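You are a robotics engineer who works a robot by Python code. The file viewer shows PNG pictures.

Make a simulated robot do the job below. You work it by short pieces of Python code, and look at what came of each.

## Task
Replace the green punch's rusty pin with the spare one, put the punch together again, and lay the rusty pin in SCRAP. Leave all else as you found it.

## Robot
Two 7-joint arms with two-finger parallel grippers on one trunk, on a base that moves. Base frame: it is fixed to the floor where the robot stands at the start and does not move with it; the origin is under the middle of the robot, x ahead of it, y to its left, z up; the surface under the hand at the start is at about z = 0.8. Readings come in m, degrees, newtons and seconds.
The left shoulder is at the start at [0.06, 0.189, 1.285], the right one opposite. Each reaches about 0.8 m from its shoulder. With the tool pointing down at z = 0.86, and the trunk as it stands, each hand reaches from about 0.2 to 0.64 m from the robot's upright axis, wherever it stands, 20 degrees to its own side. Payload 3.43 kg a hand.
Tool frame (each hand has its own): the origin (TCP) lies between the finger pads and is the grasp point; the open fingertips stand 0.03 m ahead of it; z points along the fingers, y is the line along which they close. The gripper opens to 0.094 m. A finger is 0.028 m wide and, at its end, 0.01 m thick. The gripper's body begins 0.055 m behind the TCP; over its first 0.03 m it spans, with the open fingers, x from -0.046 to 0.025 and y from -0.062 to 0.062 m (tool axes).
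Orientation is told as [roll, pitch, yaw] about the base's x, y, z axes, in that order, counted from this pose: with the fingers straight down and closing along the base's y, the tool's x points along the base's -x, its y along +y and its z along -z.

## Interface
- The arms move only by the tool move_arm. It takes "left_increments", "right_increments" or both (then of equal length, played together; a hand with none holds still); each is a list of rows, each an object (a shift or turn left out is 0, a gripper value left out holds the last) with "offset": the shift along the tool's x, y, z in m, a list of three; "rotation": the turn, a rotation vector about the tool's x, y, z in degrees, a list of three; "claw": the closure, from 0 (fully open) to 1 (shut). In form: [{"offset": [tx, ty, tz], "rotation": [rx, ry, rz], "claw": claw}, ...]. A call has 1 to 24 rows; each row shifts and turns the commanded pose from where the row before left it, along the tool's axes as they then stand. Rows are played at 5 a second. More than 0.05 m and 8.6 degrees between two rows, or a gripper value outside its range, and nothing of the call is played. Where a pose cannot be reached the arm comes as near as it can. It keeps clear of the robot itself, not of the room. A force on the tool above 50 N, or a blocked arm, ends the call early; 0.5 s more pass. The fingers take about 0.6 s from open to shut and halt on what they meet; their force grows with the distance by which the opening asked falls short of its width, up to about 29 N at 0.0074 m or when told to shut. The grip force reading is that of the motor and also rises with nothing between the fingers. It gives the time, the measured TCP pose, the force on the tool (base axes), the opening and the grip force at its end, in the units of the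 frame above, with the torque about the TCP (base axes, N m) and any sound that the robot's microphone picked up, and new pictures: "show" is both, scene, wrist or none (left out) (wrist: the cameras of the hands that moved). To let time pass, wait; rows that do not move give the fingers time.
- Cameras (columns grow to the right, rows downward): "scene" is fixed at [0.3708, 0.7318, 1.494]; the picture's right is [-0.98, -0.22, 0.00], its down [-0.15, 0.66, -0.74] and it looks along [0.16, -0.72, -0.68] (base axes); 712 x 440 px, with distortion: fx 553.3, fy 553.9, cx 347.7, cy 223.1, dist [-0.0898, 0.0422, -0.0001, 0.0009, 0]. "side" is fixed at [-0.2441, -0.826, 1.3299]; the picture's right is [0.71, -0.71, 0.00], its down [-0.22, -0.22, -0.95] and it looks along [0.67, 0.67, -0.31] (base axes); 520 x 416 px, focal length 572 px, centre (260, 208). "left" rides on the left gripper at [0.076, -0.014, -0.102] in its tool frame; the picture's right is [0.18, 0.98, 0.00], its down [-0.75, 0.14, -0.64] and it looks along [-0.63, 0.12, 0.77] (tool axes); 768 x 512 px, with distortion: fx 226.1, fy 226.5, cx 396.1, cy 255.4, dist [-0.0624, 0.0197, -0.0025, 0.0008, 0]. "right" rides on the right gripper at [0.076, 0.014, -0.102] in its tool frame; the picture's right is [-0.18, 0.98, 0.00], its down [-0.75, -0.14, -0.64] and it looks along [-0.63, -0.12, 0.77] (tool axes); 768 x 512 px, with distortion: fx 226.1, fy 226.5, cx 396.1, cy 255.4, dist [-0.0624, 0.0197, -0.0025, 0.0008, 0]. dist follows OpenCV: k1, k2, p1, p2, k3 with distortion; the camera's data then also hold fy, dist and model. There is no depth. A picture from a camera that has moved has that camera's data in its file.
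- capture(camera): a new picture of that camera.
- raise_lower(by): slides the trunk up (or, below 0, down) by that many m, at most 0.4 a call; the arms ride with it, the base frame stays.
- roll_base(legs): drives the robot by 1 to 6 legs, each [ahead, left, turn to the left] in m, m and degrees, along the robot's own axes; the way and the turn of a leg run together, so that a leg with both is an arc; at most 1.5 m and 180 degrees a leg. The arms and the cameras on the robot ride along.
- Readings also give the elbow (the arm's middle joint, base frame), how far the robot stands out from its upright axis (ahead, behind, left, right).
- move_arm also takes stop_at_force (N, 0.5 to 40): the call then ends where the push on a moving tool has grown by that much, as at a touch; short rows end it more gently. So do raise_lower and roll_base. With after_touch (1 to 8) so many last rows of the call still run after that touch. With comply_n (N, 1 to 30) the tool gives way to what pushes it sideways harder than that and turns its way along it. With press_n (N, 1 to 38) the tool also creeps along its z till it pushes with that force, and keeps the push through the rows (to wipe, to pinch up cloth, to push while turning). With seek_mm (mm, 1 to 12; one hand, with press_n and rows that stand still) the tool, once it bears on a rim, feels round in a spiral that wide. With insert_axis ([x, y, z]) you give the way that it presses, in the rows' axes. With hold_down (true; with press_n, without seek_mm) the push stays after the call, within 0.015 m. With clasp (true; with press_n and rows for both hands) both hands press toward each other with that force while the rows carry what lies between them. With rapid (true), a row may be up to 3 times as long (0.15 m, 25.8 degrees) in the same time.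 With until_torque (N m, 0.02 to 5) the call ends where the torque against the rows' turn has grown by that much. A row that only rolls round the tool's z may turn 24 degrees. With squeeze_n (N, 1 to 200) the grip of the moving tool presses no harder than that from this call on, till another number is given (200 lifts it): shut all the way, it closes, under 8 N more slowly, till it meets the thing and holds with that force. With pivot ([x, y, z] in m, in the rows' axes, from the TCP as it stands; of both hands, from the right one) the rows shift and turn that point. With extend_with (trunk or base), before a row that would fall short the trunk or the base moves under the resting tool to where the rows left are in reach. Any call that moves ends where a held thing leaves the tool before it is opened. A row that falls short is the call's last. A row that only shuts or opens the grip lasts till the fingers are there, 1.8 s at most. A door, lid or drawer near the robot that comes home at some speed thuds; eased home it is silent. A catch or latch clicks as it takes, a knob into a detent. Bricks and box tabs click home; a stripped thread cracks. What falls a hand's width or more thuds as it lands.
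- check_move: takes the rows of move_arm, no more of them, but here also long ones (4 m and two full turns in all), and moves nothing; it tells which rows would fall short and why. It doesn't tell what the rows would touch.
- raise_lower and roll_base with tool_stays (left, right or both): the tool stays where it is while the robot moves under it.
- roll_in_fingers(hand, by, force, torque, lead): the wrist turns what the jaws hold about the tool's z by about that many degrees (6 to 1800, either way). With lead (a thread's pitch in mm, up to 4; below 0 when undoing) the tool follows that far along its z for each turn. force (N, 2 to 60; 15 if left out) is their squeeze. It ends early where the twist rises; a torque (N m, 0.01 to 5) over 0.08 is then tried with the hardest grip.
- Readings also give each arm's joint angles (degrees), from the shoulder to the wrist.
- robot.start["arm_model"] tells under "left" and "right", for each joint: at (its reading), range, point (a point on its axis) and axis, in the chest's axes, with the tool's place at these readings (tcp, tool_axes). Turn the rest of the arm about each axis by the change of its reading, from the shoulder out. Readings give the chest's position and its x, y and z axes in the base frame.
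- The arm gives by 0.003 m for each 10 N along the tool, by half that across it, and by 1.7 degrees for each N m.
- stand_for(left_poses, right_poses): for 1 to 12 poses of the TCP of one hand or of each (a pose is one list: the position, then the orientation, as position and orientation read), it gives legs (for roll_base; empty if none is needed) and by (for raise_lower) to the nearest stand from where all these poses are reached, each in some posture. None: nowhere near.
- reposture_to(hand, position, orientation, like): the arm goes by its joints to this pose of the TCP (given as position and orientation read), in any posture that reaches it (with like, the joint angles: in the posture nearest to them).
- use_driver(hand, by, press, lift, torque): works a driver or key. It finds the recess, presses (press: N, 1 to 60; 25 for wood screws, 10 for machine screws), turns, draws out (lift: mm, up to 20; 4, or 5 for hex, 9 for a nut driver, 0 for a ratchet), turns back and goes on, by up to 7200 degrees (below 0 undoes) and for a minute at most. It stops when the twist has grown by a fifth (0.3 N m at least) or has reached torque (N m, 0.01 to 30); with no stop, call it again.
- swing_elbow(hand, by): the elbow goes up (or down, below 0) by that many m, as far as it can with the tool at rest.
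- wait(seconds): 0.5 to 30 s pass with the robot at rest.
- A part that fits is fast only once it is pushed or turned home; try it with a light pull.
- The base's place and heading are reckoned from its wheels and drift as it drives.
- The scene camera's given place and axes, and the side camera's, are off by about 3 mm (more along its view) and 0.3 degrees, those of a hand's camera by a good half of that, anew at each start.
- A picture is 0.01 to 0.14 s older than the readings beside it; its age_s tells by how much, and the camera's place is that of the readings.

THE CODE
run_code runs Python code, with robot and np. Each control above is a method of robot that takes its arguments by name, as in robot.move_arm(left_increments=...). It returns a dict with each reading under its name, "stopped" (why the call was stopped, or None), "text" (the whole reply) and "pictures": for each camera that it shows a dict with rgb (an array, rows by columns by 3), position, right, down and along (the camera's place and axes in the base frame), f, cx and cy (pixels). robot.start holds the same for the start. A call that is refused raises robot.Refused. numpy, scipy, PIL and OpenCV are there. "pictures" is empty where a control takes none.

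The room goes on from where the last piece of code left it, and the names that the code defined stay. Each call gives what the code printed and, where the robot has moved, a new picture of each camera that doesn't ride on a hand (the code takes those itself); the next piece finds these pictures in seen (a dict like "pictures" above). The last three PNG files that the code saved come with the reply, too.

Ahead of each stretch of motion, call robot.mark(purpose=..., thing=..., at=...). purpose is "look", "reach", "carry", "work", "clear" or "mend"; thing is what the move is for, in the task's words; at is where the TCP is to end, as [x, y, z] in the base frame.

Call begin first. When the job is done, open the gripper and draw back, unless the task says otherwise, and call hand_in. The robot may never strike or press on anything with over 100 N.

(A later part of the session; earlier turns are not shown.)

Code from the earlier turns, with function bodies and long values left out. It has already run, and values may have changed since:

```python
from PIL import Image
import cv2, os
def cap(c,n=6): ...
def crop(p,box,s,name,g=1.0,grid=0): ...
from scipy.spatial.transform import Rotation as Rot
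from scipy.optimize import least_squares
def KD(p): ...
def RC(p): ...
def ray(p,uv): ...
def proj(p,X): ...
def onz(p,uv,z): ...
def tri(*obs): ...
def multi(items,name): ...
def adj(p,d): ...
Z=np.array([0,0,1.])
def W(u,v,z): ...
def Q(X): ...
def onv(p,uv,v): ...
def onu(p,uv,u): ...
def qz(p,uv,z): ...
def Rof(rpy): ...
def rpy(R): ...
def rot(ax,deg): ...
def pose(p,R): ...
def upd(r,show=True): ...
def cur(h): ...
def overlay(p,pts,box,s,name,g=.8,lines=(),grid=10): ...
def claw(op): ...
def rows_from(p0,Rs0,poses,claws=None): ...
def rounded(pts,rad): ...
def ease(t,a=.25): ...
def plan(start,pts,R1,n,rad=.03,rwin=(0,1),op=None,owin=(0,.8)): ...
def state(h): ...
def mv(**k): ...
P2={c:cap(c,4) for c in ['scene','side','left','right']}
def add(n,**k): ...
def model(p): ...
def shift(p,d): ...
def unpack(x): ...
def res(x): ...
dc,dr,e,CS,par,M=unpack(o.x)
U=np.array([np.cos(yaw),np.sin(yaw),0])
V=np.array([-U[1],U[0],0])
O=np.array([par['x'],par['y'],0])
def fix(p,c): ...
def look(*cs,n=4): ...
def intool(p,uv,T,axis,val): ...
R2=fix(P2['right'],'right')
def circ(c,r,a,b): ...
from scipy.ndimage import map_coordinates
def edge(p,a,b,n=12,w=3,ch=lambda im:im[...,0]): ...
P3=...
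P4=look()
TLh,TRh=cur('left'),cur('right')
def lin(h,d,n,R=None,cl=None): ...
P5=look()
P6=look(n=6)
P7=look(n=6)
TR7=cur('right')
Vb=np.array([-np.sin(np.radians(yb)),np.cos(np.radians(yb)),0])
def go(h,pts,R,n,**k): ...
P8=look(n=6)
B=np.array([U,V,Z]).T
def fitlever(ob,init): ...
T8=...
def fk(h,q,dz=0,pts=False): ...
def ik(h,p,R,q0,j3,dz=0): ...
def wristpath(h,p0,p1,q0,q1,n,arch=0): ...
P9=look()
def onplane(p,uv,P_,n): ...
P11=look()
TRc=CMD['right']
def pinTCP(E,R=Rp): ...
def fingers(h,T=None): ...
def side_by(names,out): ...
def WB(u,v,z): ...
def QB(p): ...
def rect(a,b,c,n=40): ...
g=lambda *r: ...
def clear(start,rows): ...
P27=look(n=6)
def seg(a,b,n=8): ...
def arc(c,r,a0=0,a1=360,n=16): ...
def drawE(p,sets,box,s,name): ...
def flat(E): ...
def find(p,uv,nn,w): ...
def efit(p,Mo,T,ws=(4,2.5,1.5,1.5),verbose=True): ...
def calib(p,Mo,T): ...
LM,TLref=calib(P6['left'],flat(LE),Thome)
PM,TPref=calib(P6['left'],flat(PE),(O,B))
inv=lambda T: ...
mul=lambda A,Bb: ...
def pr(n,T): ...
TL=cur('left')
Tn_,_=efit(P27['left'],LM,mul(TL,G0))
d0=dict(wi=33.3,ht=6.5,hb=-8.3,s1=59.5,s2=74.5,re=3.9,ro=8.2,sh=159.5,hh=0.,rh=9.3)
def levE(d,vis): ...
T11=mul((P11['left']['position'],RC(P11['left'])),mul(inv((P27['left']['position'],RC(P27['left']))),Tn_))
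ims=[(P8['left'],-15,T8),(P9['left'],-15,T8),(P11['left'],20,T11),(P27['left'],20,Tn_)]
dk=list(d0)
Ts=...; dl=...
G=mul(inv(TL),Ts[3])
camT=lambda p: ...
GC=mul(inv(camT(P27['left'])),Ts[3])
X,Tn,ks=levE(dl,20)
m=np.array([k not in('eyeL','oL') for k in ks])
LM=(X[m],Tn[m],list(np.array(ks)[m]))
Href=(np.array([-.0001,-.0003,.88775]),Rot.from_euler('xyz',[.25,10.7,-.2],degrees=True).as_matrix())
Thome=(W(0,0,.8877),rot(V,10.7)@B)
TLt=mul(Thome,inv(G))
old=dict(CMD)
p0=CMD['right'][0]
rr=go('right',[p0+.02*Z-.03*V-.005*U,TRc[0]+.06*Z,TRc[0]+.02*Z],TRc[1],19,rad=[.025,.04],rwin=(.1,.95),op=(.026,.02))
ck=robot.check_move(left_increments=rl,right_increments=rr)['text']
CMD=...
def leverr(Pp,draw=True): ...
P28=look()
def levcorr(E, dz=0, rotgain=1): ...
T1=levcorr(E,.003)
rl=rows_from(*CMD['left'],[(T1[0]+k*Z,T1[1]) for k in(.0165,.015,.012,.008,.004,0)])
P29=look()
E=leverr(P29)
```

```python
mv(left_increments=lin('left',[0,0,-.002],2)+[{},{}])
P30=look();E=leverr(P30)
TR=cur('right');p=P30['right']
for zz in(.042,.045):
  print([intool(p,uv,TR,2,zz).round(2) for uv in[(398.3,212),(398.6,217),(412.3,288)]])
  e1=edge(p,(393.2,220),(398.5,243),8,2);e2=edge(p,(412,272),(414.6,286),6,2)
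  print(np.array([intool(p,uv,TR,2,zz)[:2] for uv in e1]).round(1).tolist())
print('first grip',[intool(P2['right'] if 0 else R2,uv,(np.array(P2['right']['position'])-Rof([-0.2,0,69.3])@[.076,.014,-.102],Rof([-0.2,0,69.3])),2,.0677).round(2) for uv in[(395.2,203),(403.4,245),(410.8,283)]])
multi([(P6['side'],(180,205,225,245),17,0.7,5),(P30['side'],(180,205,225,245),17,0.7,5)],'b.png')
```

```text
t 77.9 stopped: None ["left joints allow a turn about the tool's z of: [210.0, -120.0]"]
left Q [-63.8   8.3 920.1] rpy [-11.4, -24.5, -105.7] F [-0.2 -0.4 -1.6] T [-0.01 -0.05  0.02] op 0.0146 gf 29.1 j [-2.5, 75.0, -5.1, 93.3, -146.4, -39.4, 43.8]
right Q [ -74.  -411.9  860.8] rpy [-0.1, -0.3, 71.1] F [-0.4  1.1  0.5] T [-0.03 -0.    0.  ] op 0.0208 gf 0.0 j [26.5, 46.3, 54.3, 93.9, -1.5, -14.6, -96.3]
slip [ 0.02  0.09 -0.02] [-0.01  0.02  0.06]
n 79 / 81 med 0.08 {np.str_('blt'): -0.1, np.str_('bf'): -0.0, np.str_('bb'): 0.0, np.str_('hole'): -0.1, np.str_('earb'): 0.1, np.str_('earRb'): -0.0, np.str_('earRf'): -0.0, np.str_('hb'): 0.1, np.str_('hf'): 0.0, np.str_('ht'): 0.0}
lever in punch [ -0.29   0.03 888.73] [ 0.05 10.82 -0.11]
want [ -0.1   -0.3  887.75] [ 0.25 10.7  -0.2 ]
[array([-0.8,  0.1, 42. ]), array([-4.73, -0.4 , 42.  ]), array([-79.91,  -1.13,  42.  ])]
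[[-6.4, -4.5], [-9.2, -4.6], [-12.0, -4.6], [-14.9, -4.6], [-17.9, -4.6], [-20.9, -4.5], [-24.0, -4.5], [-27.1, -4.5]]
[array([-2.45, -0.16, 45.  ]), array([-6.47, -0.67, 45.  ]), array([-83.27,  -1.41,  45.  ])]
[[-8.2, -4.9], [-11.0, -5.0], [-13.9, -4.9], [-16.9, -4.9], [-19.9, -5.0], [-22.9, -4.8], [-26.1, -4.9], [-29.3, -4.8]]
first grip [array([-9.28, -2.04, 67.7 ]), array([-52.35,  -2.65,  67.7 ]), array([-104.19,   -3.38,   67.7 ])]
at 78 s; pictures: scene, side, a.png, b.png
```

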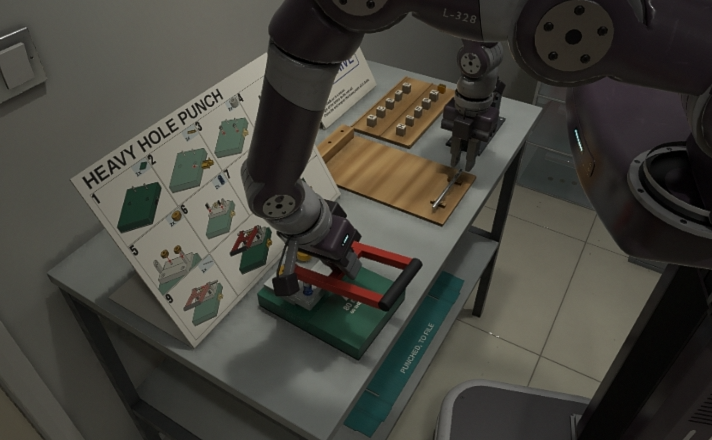

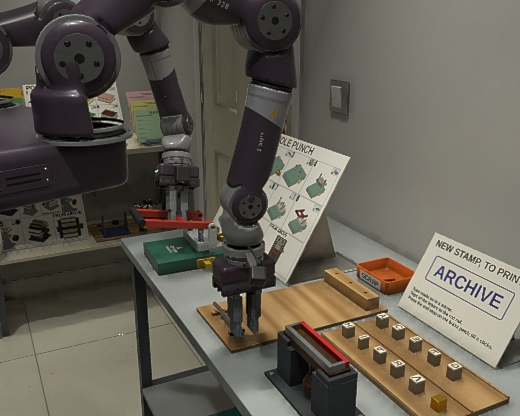

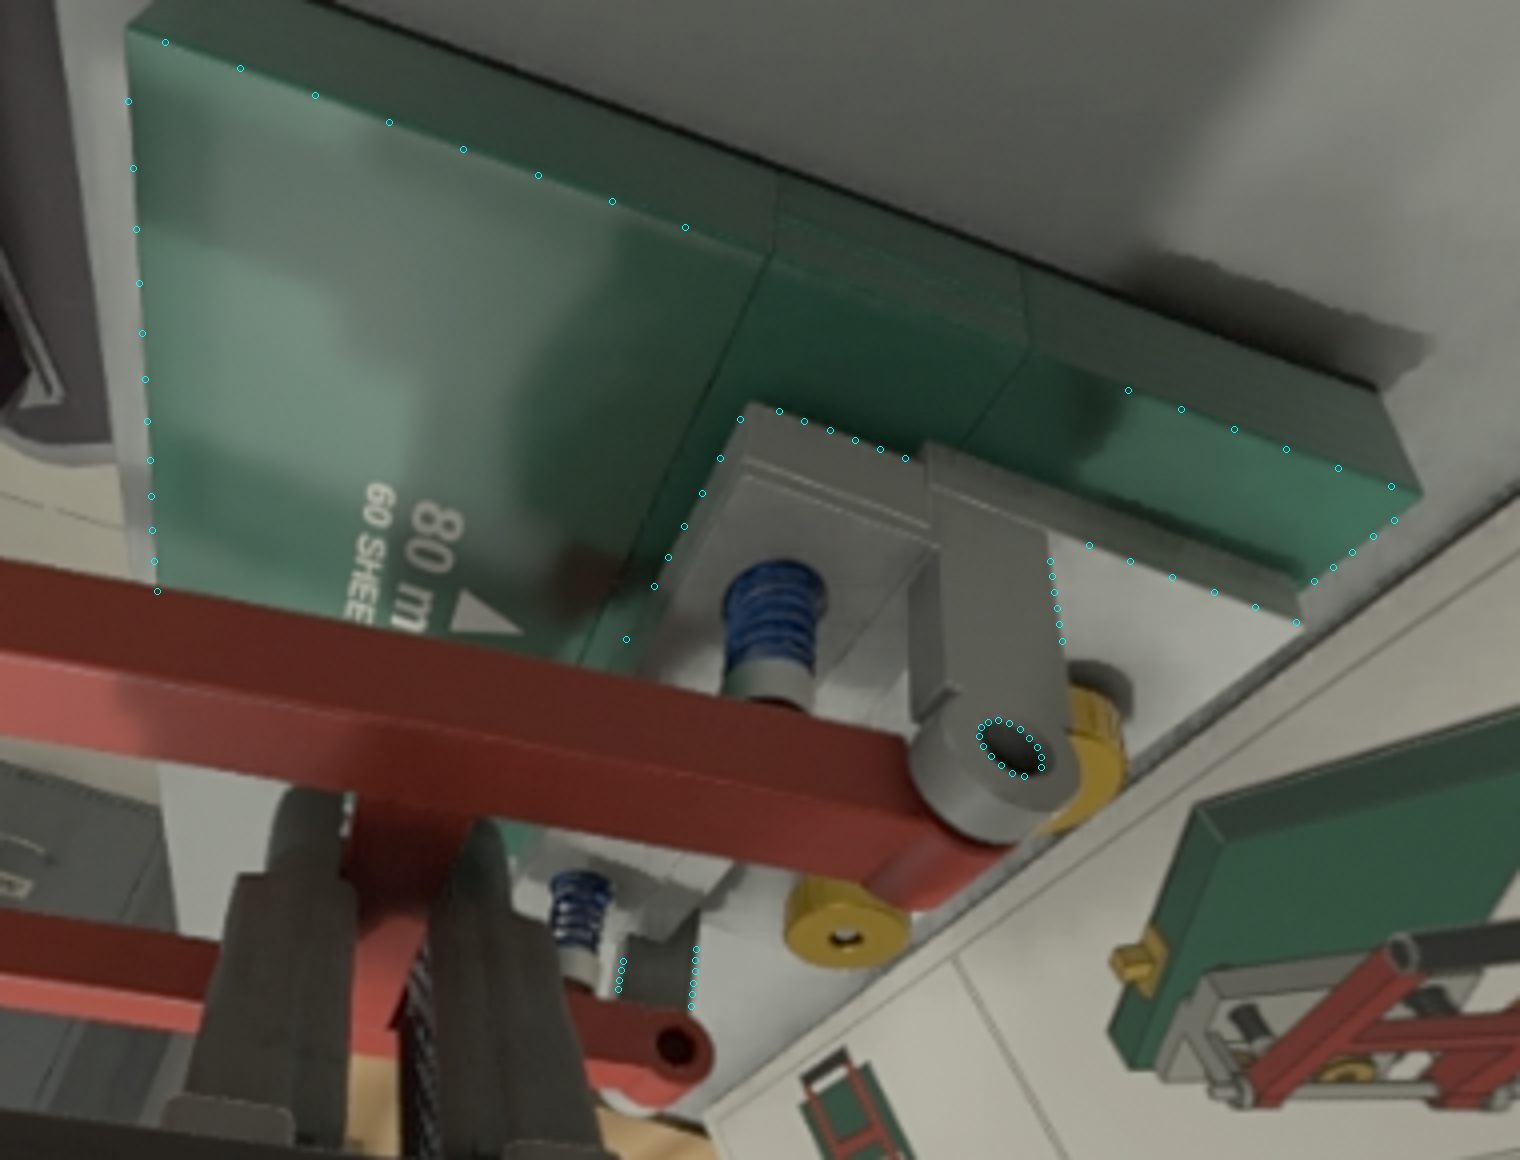

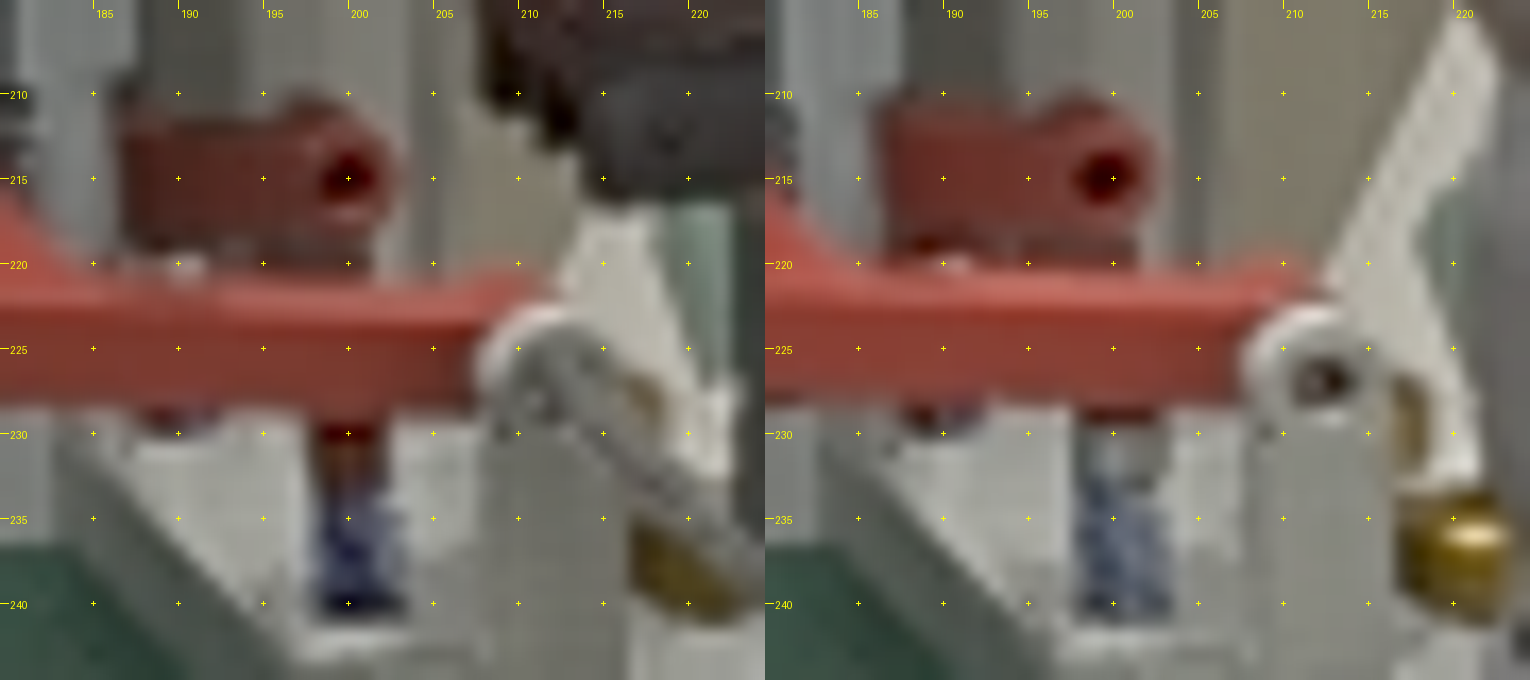

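```python
tg=TRc[0]+TRc[1]@[.0013,-.0009,0]
robot.mark(purpose='reach',thing="hinge rod",at=tg.tolist())
rr=go('right',[tg],TRc[1],5,op=(.02,.016))+[{}]
rl=lin('left',[.0002,-.0002,-.0012],2)+[{}]*4
mv(left_increments=rl,right_increments=rr)
P31=look();E=leverr(P31,False)
multi([(P3['right'],(365,190,425,260),13,0.6,10),(P31['right'],(365,190,425,260),13,0.6,10)],'a.png')
multi([(P6['side'],(180,205,225,245),17,0.7,5),(P31['side'],(180,205,225,245),17,0.7,5)],'b.png')
```

```text
max step 0.0054 0.0
t 79.2 stopped: None ["left joints allow a turn about the tool's z of: [210.0, -120.0]", "right joints allow a turn about the tool's z of: [270.0, -70.0]"]
left Q [-64.3   7.4 918.4] rpy [-11.3, -24.5, -105.7] F [0.8 0.5 0.3] T [ 0.03 -0.12  0.  ] op 0.0146 gf 28.9 j [-2.6, 75.2, -5.1, 93.2, -146.3, -39.3, 43.8]
right Q [ -73.  -415.   839.9] rpy [0.0, -0.4, 71.2] F [ 0.3 -0.1  0.6] T [-0.03  0.01  0.01] op 0.0179 gf 0.2 j [26.6, 50.6, 54.3, 90.1, -1.5, -15.0, -96.5]
slip [-0.01  0.09  0.03] [ 0.03 -0.05  0.06]
n 79 / 81 med 0.07 {np.str_('blt'): -0.0, np.str_('bf'): 0.0, np.str_('bb'): 0.0, np.str_('hole'): -0.1, np.str_('earb'): 0.0, np.str_('earRb'): -0.0, np.str_('earRf'): -0.1, np.str_('hb'): 0.1, np.str_('hf'): -0.0, np.str_('ht'): -0.0}
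lever in punch [  0.15  -0.69 887.85] [ 0.11 10.77 -0.1 ]
want [ -0.1   -0.3  887.75] [ 0.25 10.7  -0.2 ]
at 79 s; pictures: scene, side, a.png, b.png
```

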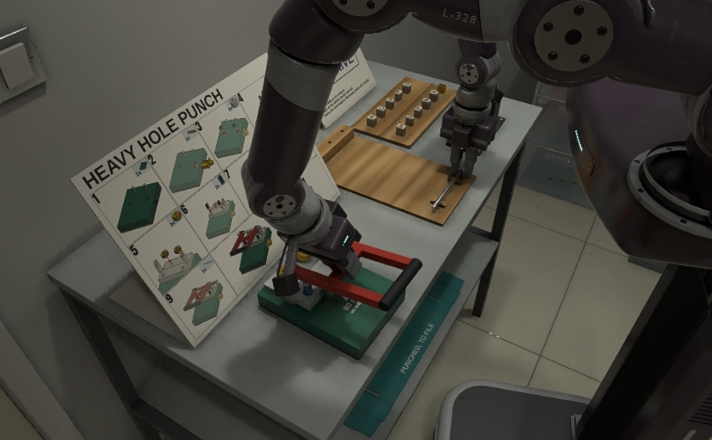

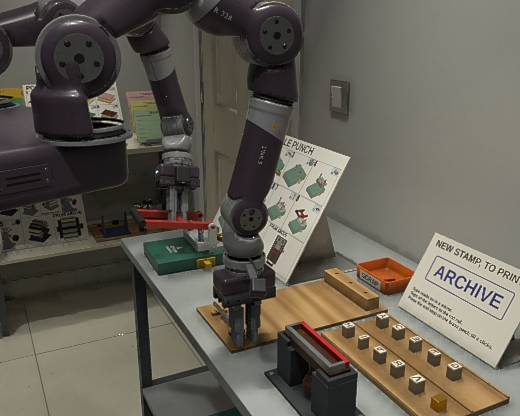

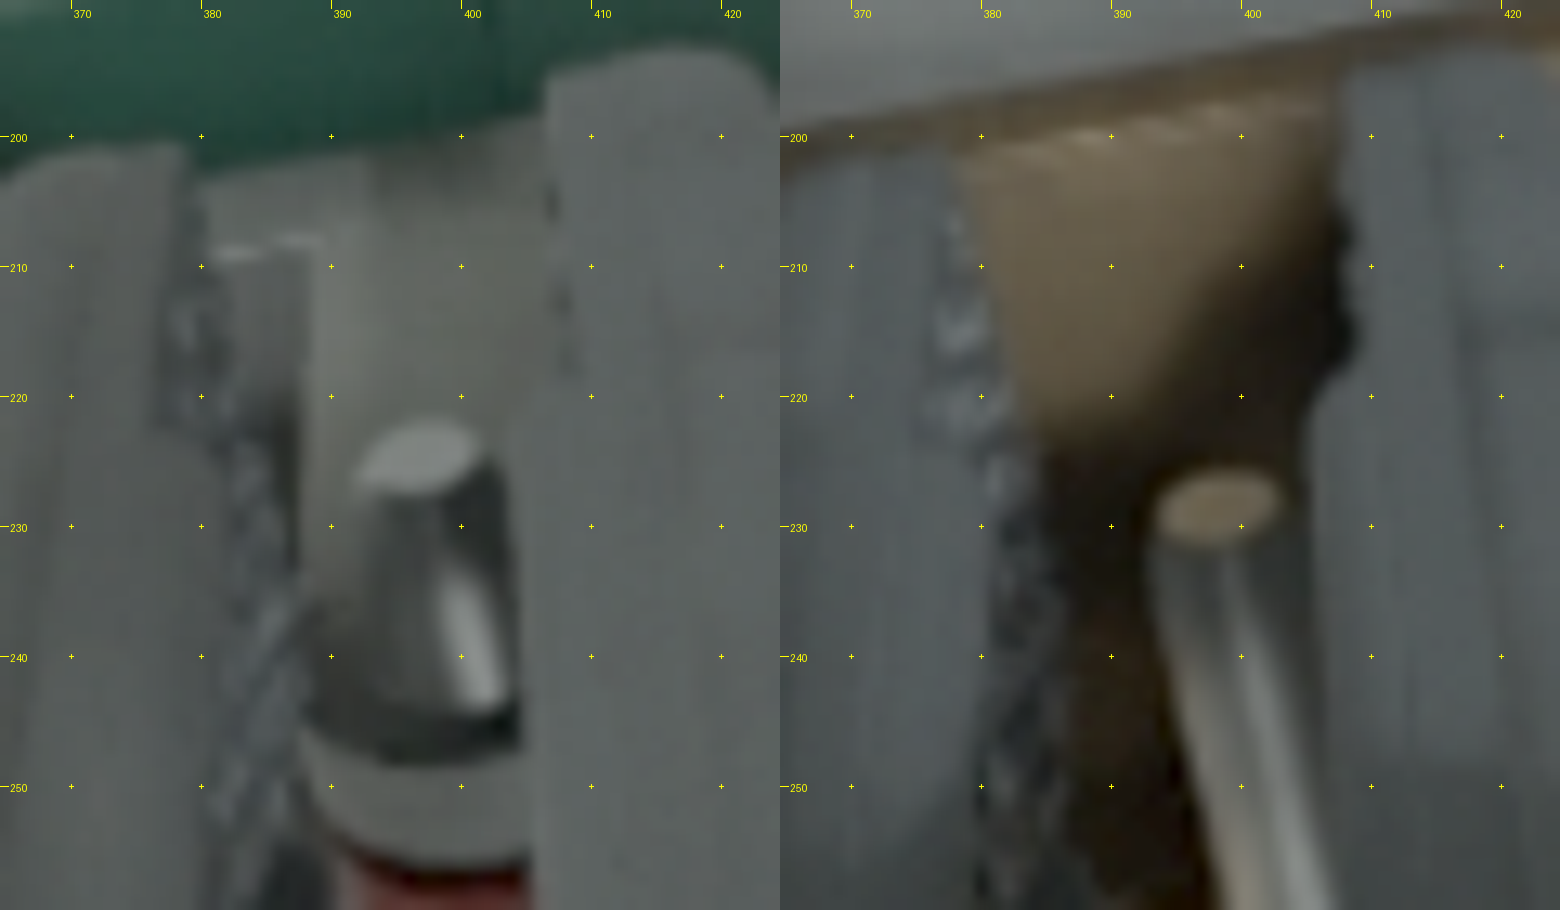

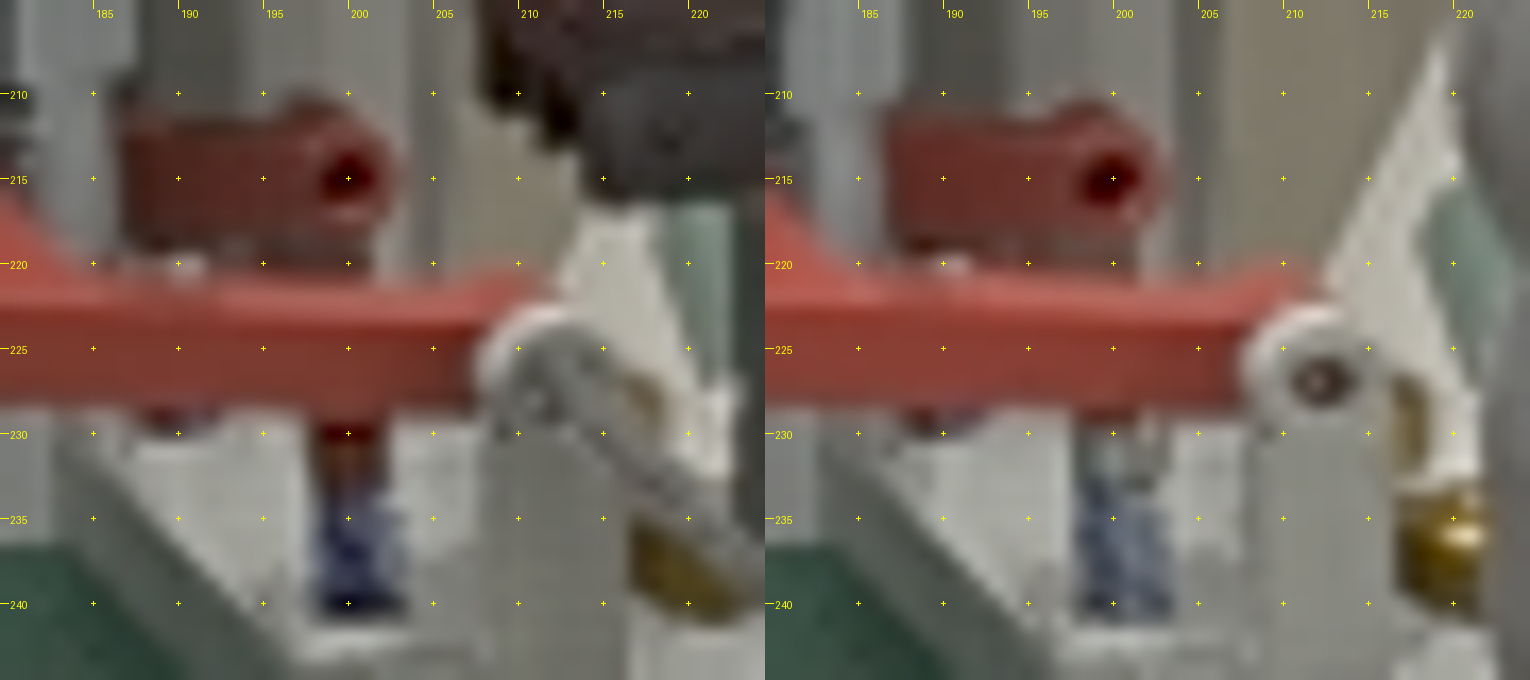

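```python
mv(right_increments=[{'claw':claw(.011)},{'claw':1},{}])
p0=CMD['right'][0];old=dict(CMD);pin0=TRh[0]-.130*V
rr=go('right',[p0+.04*Z,pin0-.06*V,pin0],TRh[1],16,rad=[.03,.04],rwin=(.15,.75))
ck=robot.check_move(right_increments=rr)['text'];print(ck)
if 'every row' in ck:
    robot.mark(purpose='carry',thing="hinge rod",at=pin0.tolist())
    mv(right_increments=rr+[{}])
else: CMD=old
P32=look(n=6);E=leverr(P32,False)
multi([(P7['side'],(200,215,250,260),15,0.8,5),(P32['side'],(200,215,250,260),15,0.8,5)],'a.png')
multi([(P7['scene'],(335,175,390,230),14,0.8,5),(P32['scene'],(335,175,390,230),14,0.8,5)],'b.png')
multi([(P7['left'],(435,245,480,290),17,0.7,5),(P32['left'],(435,250,480,295),17,0.7,5)],'c.png')
```

```text
t 80.4 stopped: None ["right joints allow a turn about the tool's z of: [270.0, -70.0]"]
left Q [-64.3   7.5 918.3] rpy [-11.3, -24.5, -105.7] F [ 0.3 -0.6 -1.2] T [ 0.02 -0.07  0.02] op 0.0146 gf 28.9 j [-2.6, 75.2, -5.1, 93.2, -146.3, -39.3, 43.8]
right Q [ -73.2 -415.1  839.2] rpy [-0.2, 0.0, 71.1] F [-0.5  0.7 -0.1] T [0.01 0.05 0.02] op 0.0069 gf 28.9 j [26.4, 50.7, 54.4, 90.0, -0.2, -15.3, -97.5]
max step 0.0216 0.3
every row is in reach
t 84.3 stopped: None ["right joints allow a turn about the tool's z of: [230.0, -110.0]"]
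left Q [-65.1   8.6 917.3] rpy [-11.3, -24.5, -105.9] F [ 0.5  0.5 -0.4] T [ 0.03 -0.07 -0.02] op 0.0146 gf 28.7 j [-2.6, 75.1, -5.0, 93.3, -146.2, -39.2, 43.7]
right Q [  -3.2 -200.7  911.7] rpy [-0.1, 0.1, 69.0] F [-0.2  0.2  0.4] T [-0.04  0.01 -0.01] op 0.0069 gf 28.3 j [-11.8, 45.9, 39.3, 85.3, -0.7, 9.4, -56.6]
slip [0.01 0.12 0.12] [ 0.02 -0.1   0.07]
n 79 / 81 med 0.09 {np.str_('blt'): -0.1, np.str_('bf'): -0.0, np.str_('bb'): -0.0, np.str_('hole'): -0.1, np.str_('earb'): -0.1, np.str_('earRb'): 0.0, np.str_('earRf'): 0.0, np.str_('hb'): 0.1, np.str_('hf'): -0.1, np.str_('ht'): 0.0}
lever in punch [ -0.05  -0.04 887.92] [ 0.09 10.71 -0.12]
want [ -0.1   -0.3  887.75] [ 0.25 10.7  -0.2 ]
at 84 s; pictures: scene, side, a.png, b.png, c.png
```

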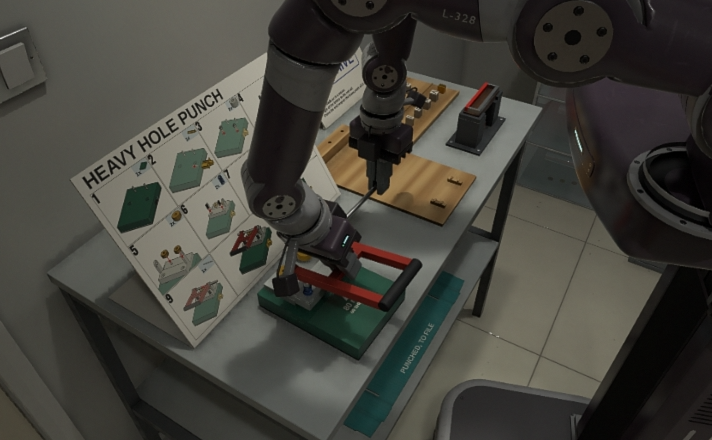

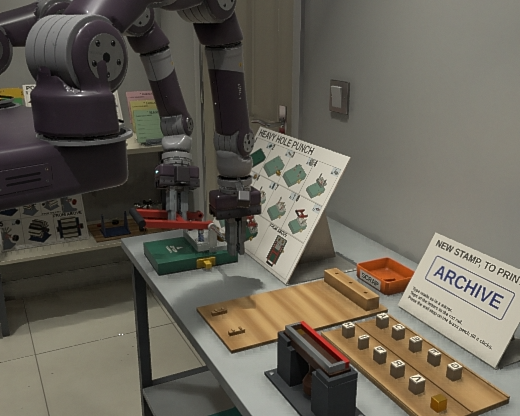

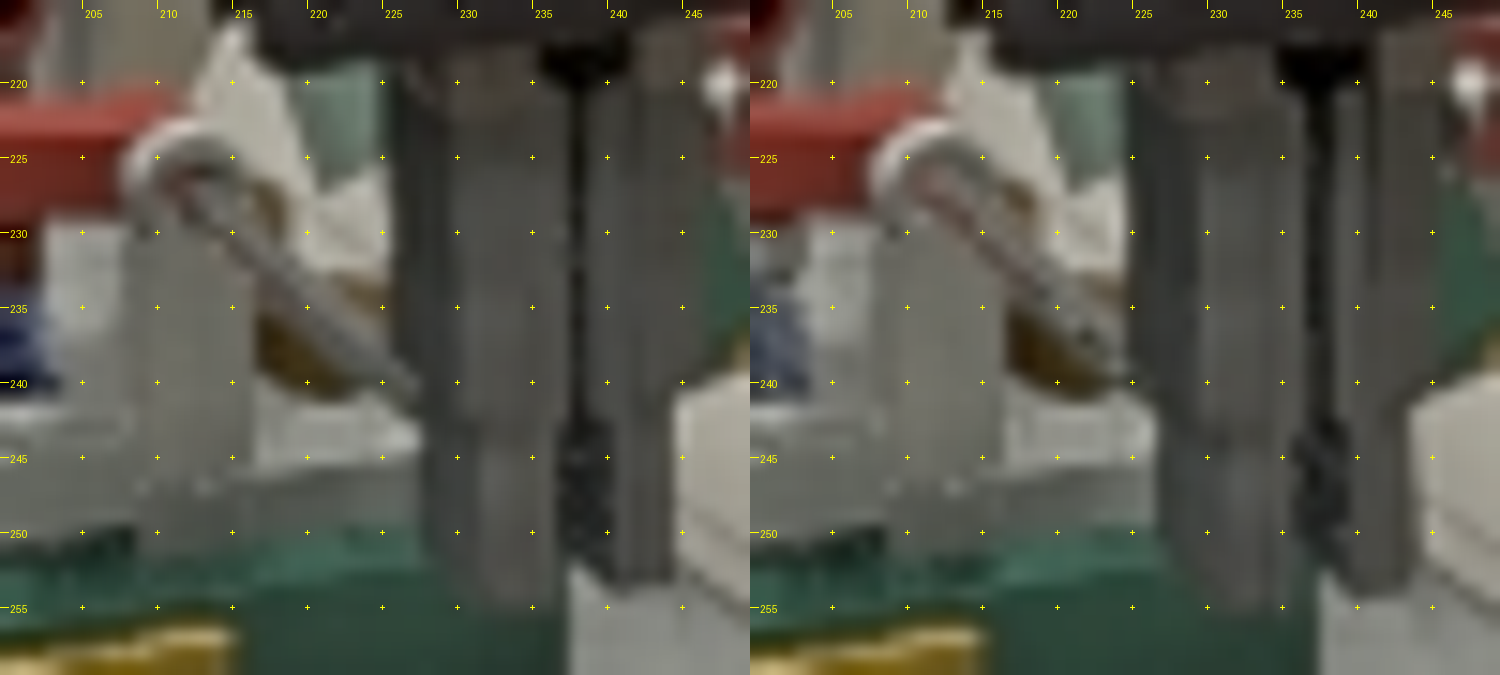

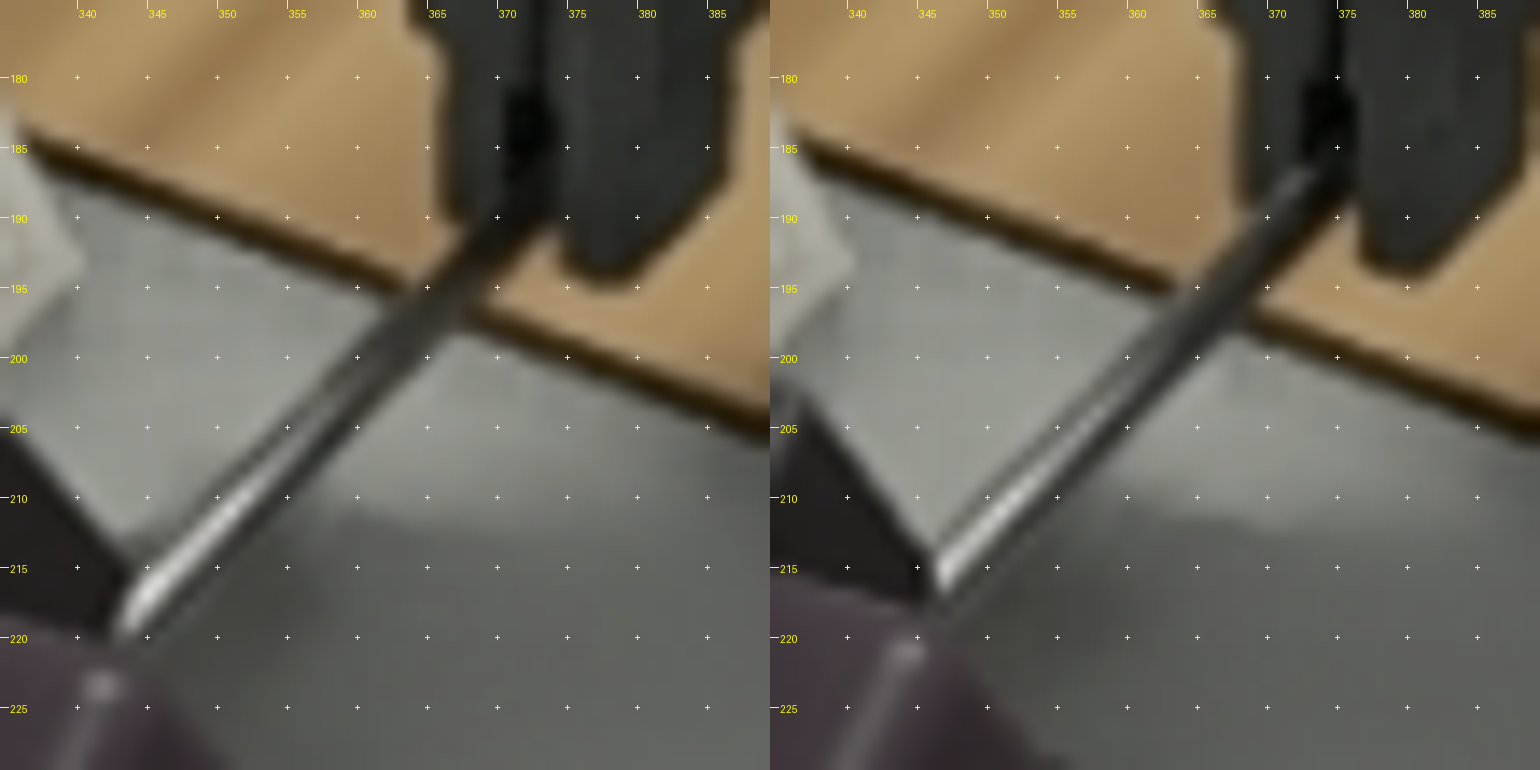

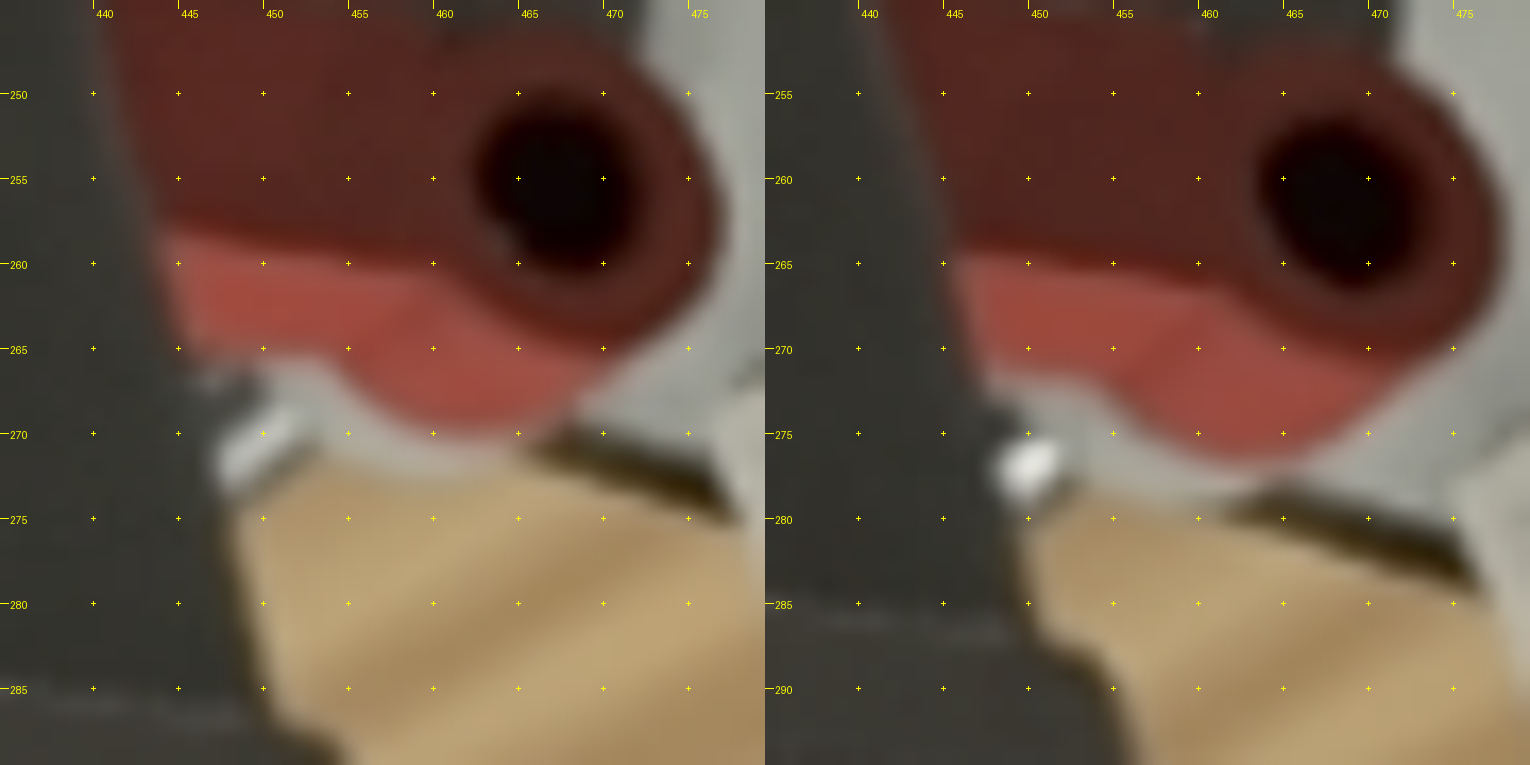

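```python
def strip(p,v0,v1,w=6,n=120):
    vs=np.linspace(v0,v1,n);uv=proj(p,[W(0,v,.8873) for v in vs]);d=uv[-1]-uv[0];d/=np.linalg.norm(d);nn=np.array([-d[1],d[0]]);s=np.arange(-w,w+.01,.1)
    X=uv[:,None,:]+s[None,:,None]*nn;im=np.stack([map_coordinates(p['rgb'][...,c].astype(float),[X[...,1],X[...,0]],order=3) for c in range(3)],-1)
    vm=(v0+v1)/2;c0=proj(p,W(0,vm,.8873))[0];J=[(proj(p,W(.001,vm,.8873))[0]-c0)@nn,(proj(p,W(0,vm,.8883))[0]-c0)@nn]
    return im,s,np.array(J)
from PIL import ImageDraw
def plot(panels,name):
    o=Image.new('RGB',(520*3,420*((len(panels)+2)//3)),'white');d=ImageDraw.Draw(o)
    for i,(t,s,ys) in enumerate(panels):
        x0,y0=520*(i%3)+20,420*(i//3)+20;lo,hi=min(map(min,ys)),max(map(max,ys));d.text((x0,y0-15),t,fill='black')
        for k in range(-6,7): X=x0+(k+6)*40;d.line([(X,y0),(X,y0+380)],fill='#ddd');d.text((X,y0+382),str(k),fill='black')
        for y,c in zip(ys,['green','blue','red','gray']): d.line([(x0+(a+6)*40,y0+380-380*(b-lo)/(hi-lo)) for a,b in zip(s,y)],fill=c,width=2)
    o.save(name)
def rodplot(Pn):
    pan=[]
    for c,rs in(('side',[(-.068,-.08),(-.095,-.11),(-.11,-.122)]),('scene',[(-.108,-.125),(-.125,-.145),(-.16,-.166)])):
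        for v0,v1 in rs:
            ys=[]
            for Pp in(P6,P7,Pn,P31):
                im,s,J=strip(Pp[c],v0,v1);ys.append(im.mean((0,2)))
            pan.append((f'{c} {v0} {v1} J={J.round(3)}',s,ys))
    plot(pan,'a.png')
rodplot(P32)
ims=[np.clip(strip(Pp[c],-.04,-.19,n=600)[0],0,255).astype(np.uint8) for c in('side','scene') for Pp in(P6,P7,P32,P31)]
o=np.concatenate(ims,1);o=(255*(o/255)**.8).astype(np.uint8);o[::8,60::121]=[0,255,255];Image.fromarray(o).resize((1452,900)).save('b.png')
```

```text
at 84 s; pictures: a.png, b.png
```

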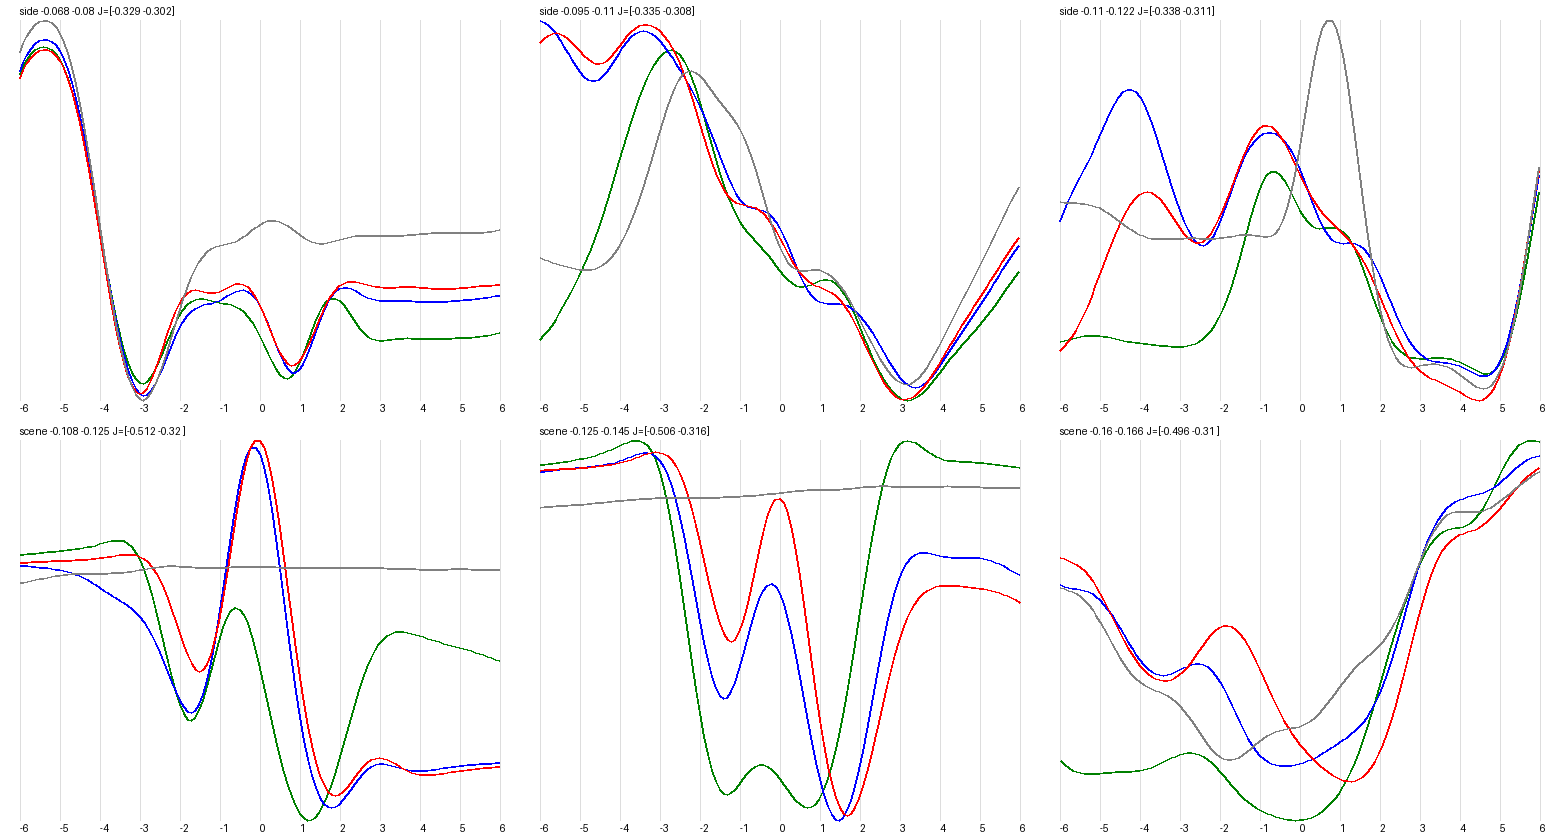

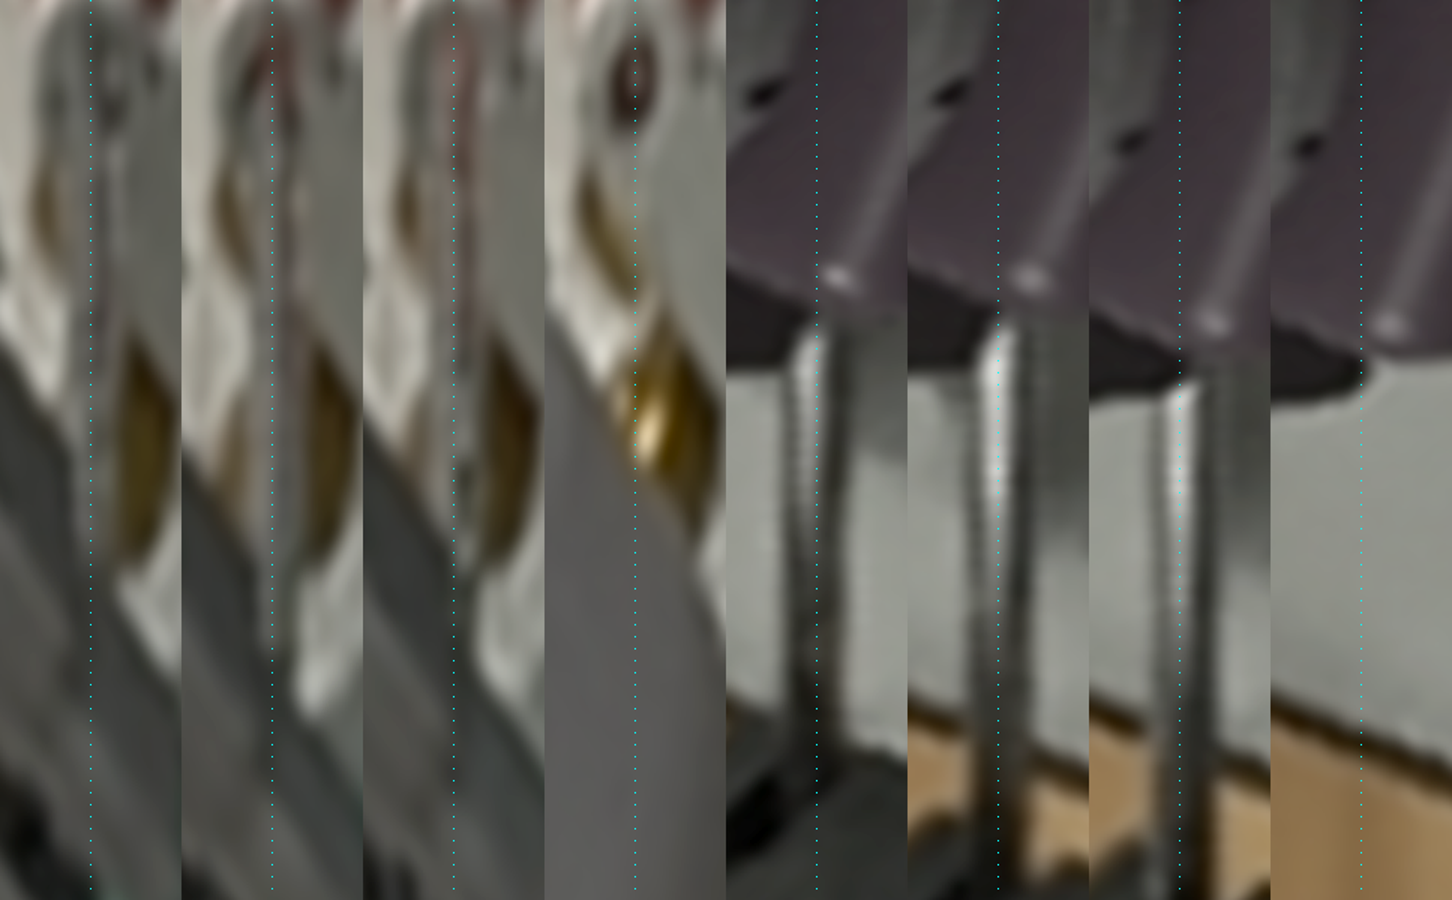

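```python
nch=np.cross(M['chartTR']-M['chartBR'],Vb);nch/=np.linalg.norm(nch)
def surf(p,uv):
    X=onplane(p,uv,M['chartBR'],nch)
    if .803<X[2]<1.06 and .105<X@Vb<.52 and (X-p['position'])@p['along']>0: return X
    X=onz(p,uv,.832);b=QB(X)
    if .645<b[0]<.69 and -.08<b[1]<.08: return X
    X=onz(p,uv,.803);b=QB(X)
    return X if .32<b[0]<.85 else None
def gray(p): g=cv2.cvtColor(p['rgb'],cv2.COLOR_RGB2GRAY).astype(np.float32);g=np.log(g+10);g=g-cv2.GaussianBlur(g,(0,0),4);return np.clip(128+g*200,0,255).astype(np.uint8)
def relpose(pa,pb,Ta):
    ga,gb=gray(pa),gray(pb);m=np.zeros_like(ga);m[5:310,5:560]=255;m[185:,335:440]=0;m[268:,440:]=0;m[290:,300:]=0;m[300:,220:]=0
    f=cv2.goodFeaturesToTrack(ga,200,.03,6,mask=m)[:,0];X=[surf(pa,uv) for uv in f];k=[i for i,x in enumerate(X) if x is not None];f=f[k];X=np.array([X[i] for i in k])
    g,st,_=cv2.calcOpticalFlowPyrLK(ga,gb,f,proj(pb,X).astype(np.float32),winSize=(13,13),maxLevel=0,flags=cv2.OPTFLOW_USE_INITIAL_FLOW);st=st[:,0]>0
    o=least_squares(lambda x:(proj(adj(pb,x),X[st])-g[st]).ravel(),np.zeros(6),x_scale=1e-3,loss='cauchy',f_scale=.2)
    T=mul(camT(adj(pb,o.x)),mul(inv(camT(pa)),Ta));print('n',st.sum(),np.median(abs(o.fun)).round(2),'Q',(Q(T[0])*1000).round(2),rpy(T[1]).round(2),'tip',(Q(T[0]+T[1]@[-.1375,0,.023])*1000).round(2));return T
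for Pp in(P7,P6,P32): relpose(P7['right'],Pp['right'],TR7)
```

```text
n 82 0.0 Q [  -0.8  -198.43  911.7 ] [ 0.2 -0.1 69.2] tip [ -0.6  -60.89 888.94]
n 77 0.19 Q [  -0.06 -181.81  911.12] [-0.03 -0.46 69.42] tip [ -0.3  -44.13 889.21]
n 82 0.06 Q [  -3.39 -200.82  912.47] [-0.    0.14 68.95] tip [ -2.5  -63.38 889.14]
at 84 s; pictures: none, as the robot has not moved
```

```python
robot.mark(purpose='work',thing="hinge rod",at=TRh[0].tolist())
mv(right_increments=lin('right',[.0026,.004,-.0024],2,R=rot(Z,.25)@CMD['right'][1])+[{},{}])
P33=look(n=6);relpose(P7['right'],P33['right'],TR7);rodplot(P33)
multi([(P7['side'],(200,215,235,250),21,0.8,5),(P33['side'],(200,215,235,250),21,0.8,5)],'b.png')
```

```text
t 85.4 stopped: None ["right joints allow a turn about the tool's z of: [230.0, -110.0]"]
left Q [-65.    8.5 917.3] rpy [-11.3, -24.5, -105.9] F [-0.7 -1.  -0.1] T [ 0.01 -0.07 -0.02] op 0.0146 gf 29.0 j [-2.6, 75.1, -5.0, 93.3, -146.3, -39.2, 43.7]
right Q [   0.8 -197.5  909.3] rpy [0.2, -0.1, 69.3] F [-0.1 -0.5  0.5] T [-0.02 -0.03 -0.01] op 0.0069 gf 29.2 j [-11.8, 47.1, 38.6, 84.1, 0.4, 10.2, -58.0]
n 82 0.05 Q [   0.22 -198.22  909.69] [ 0.27  0.05 69.31] tip [  0.12 -60.74 886.57]
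at 85 s; pictures: scene, side, a.png, b.png
```

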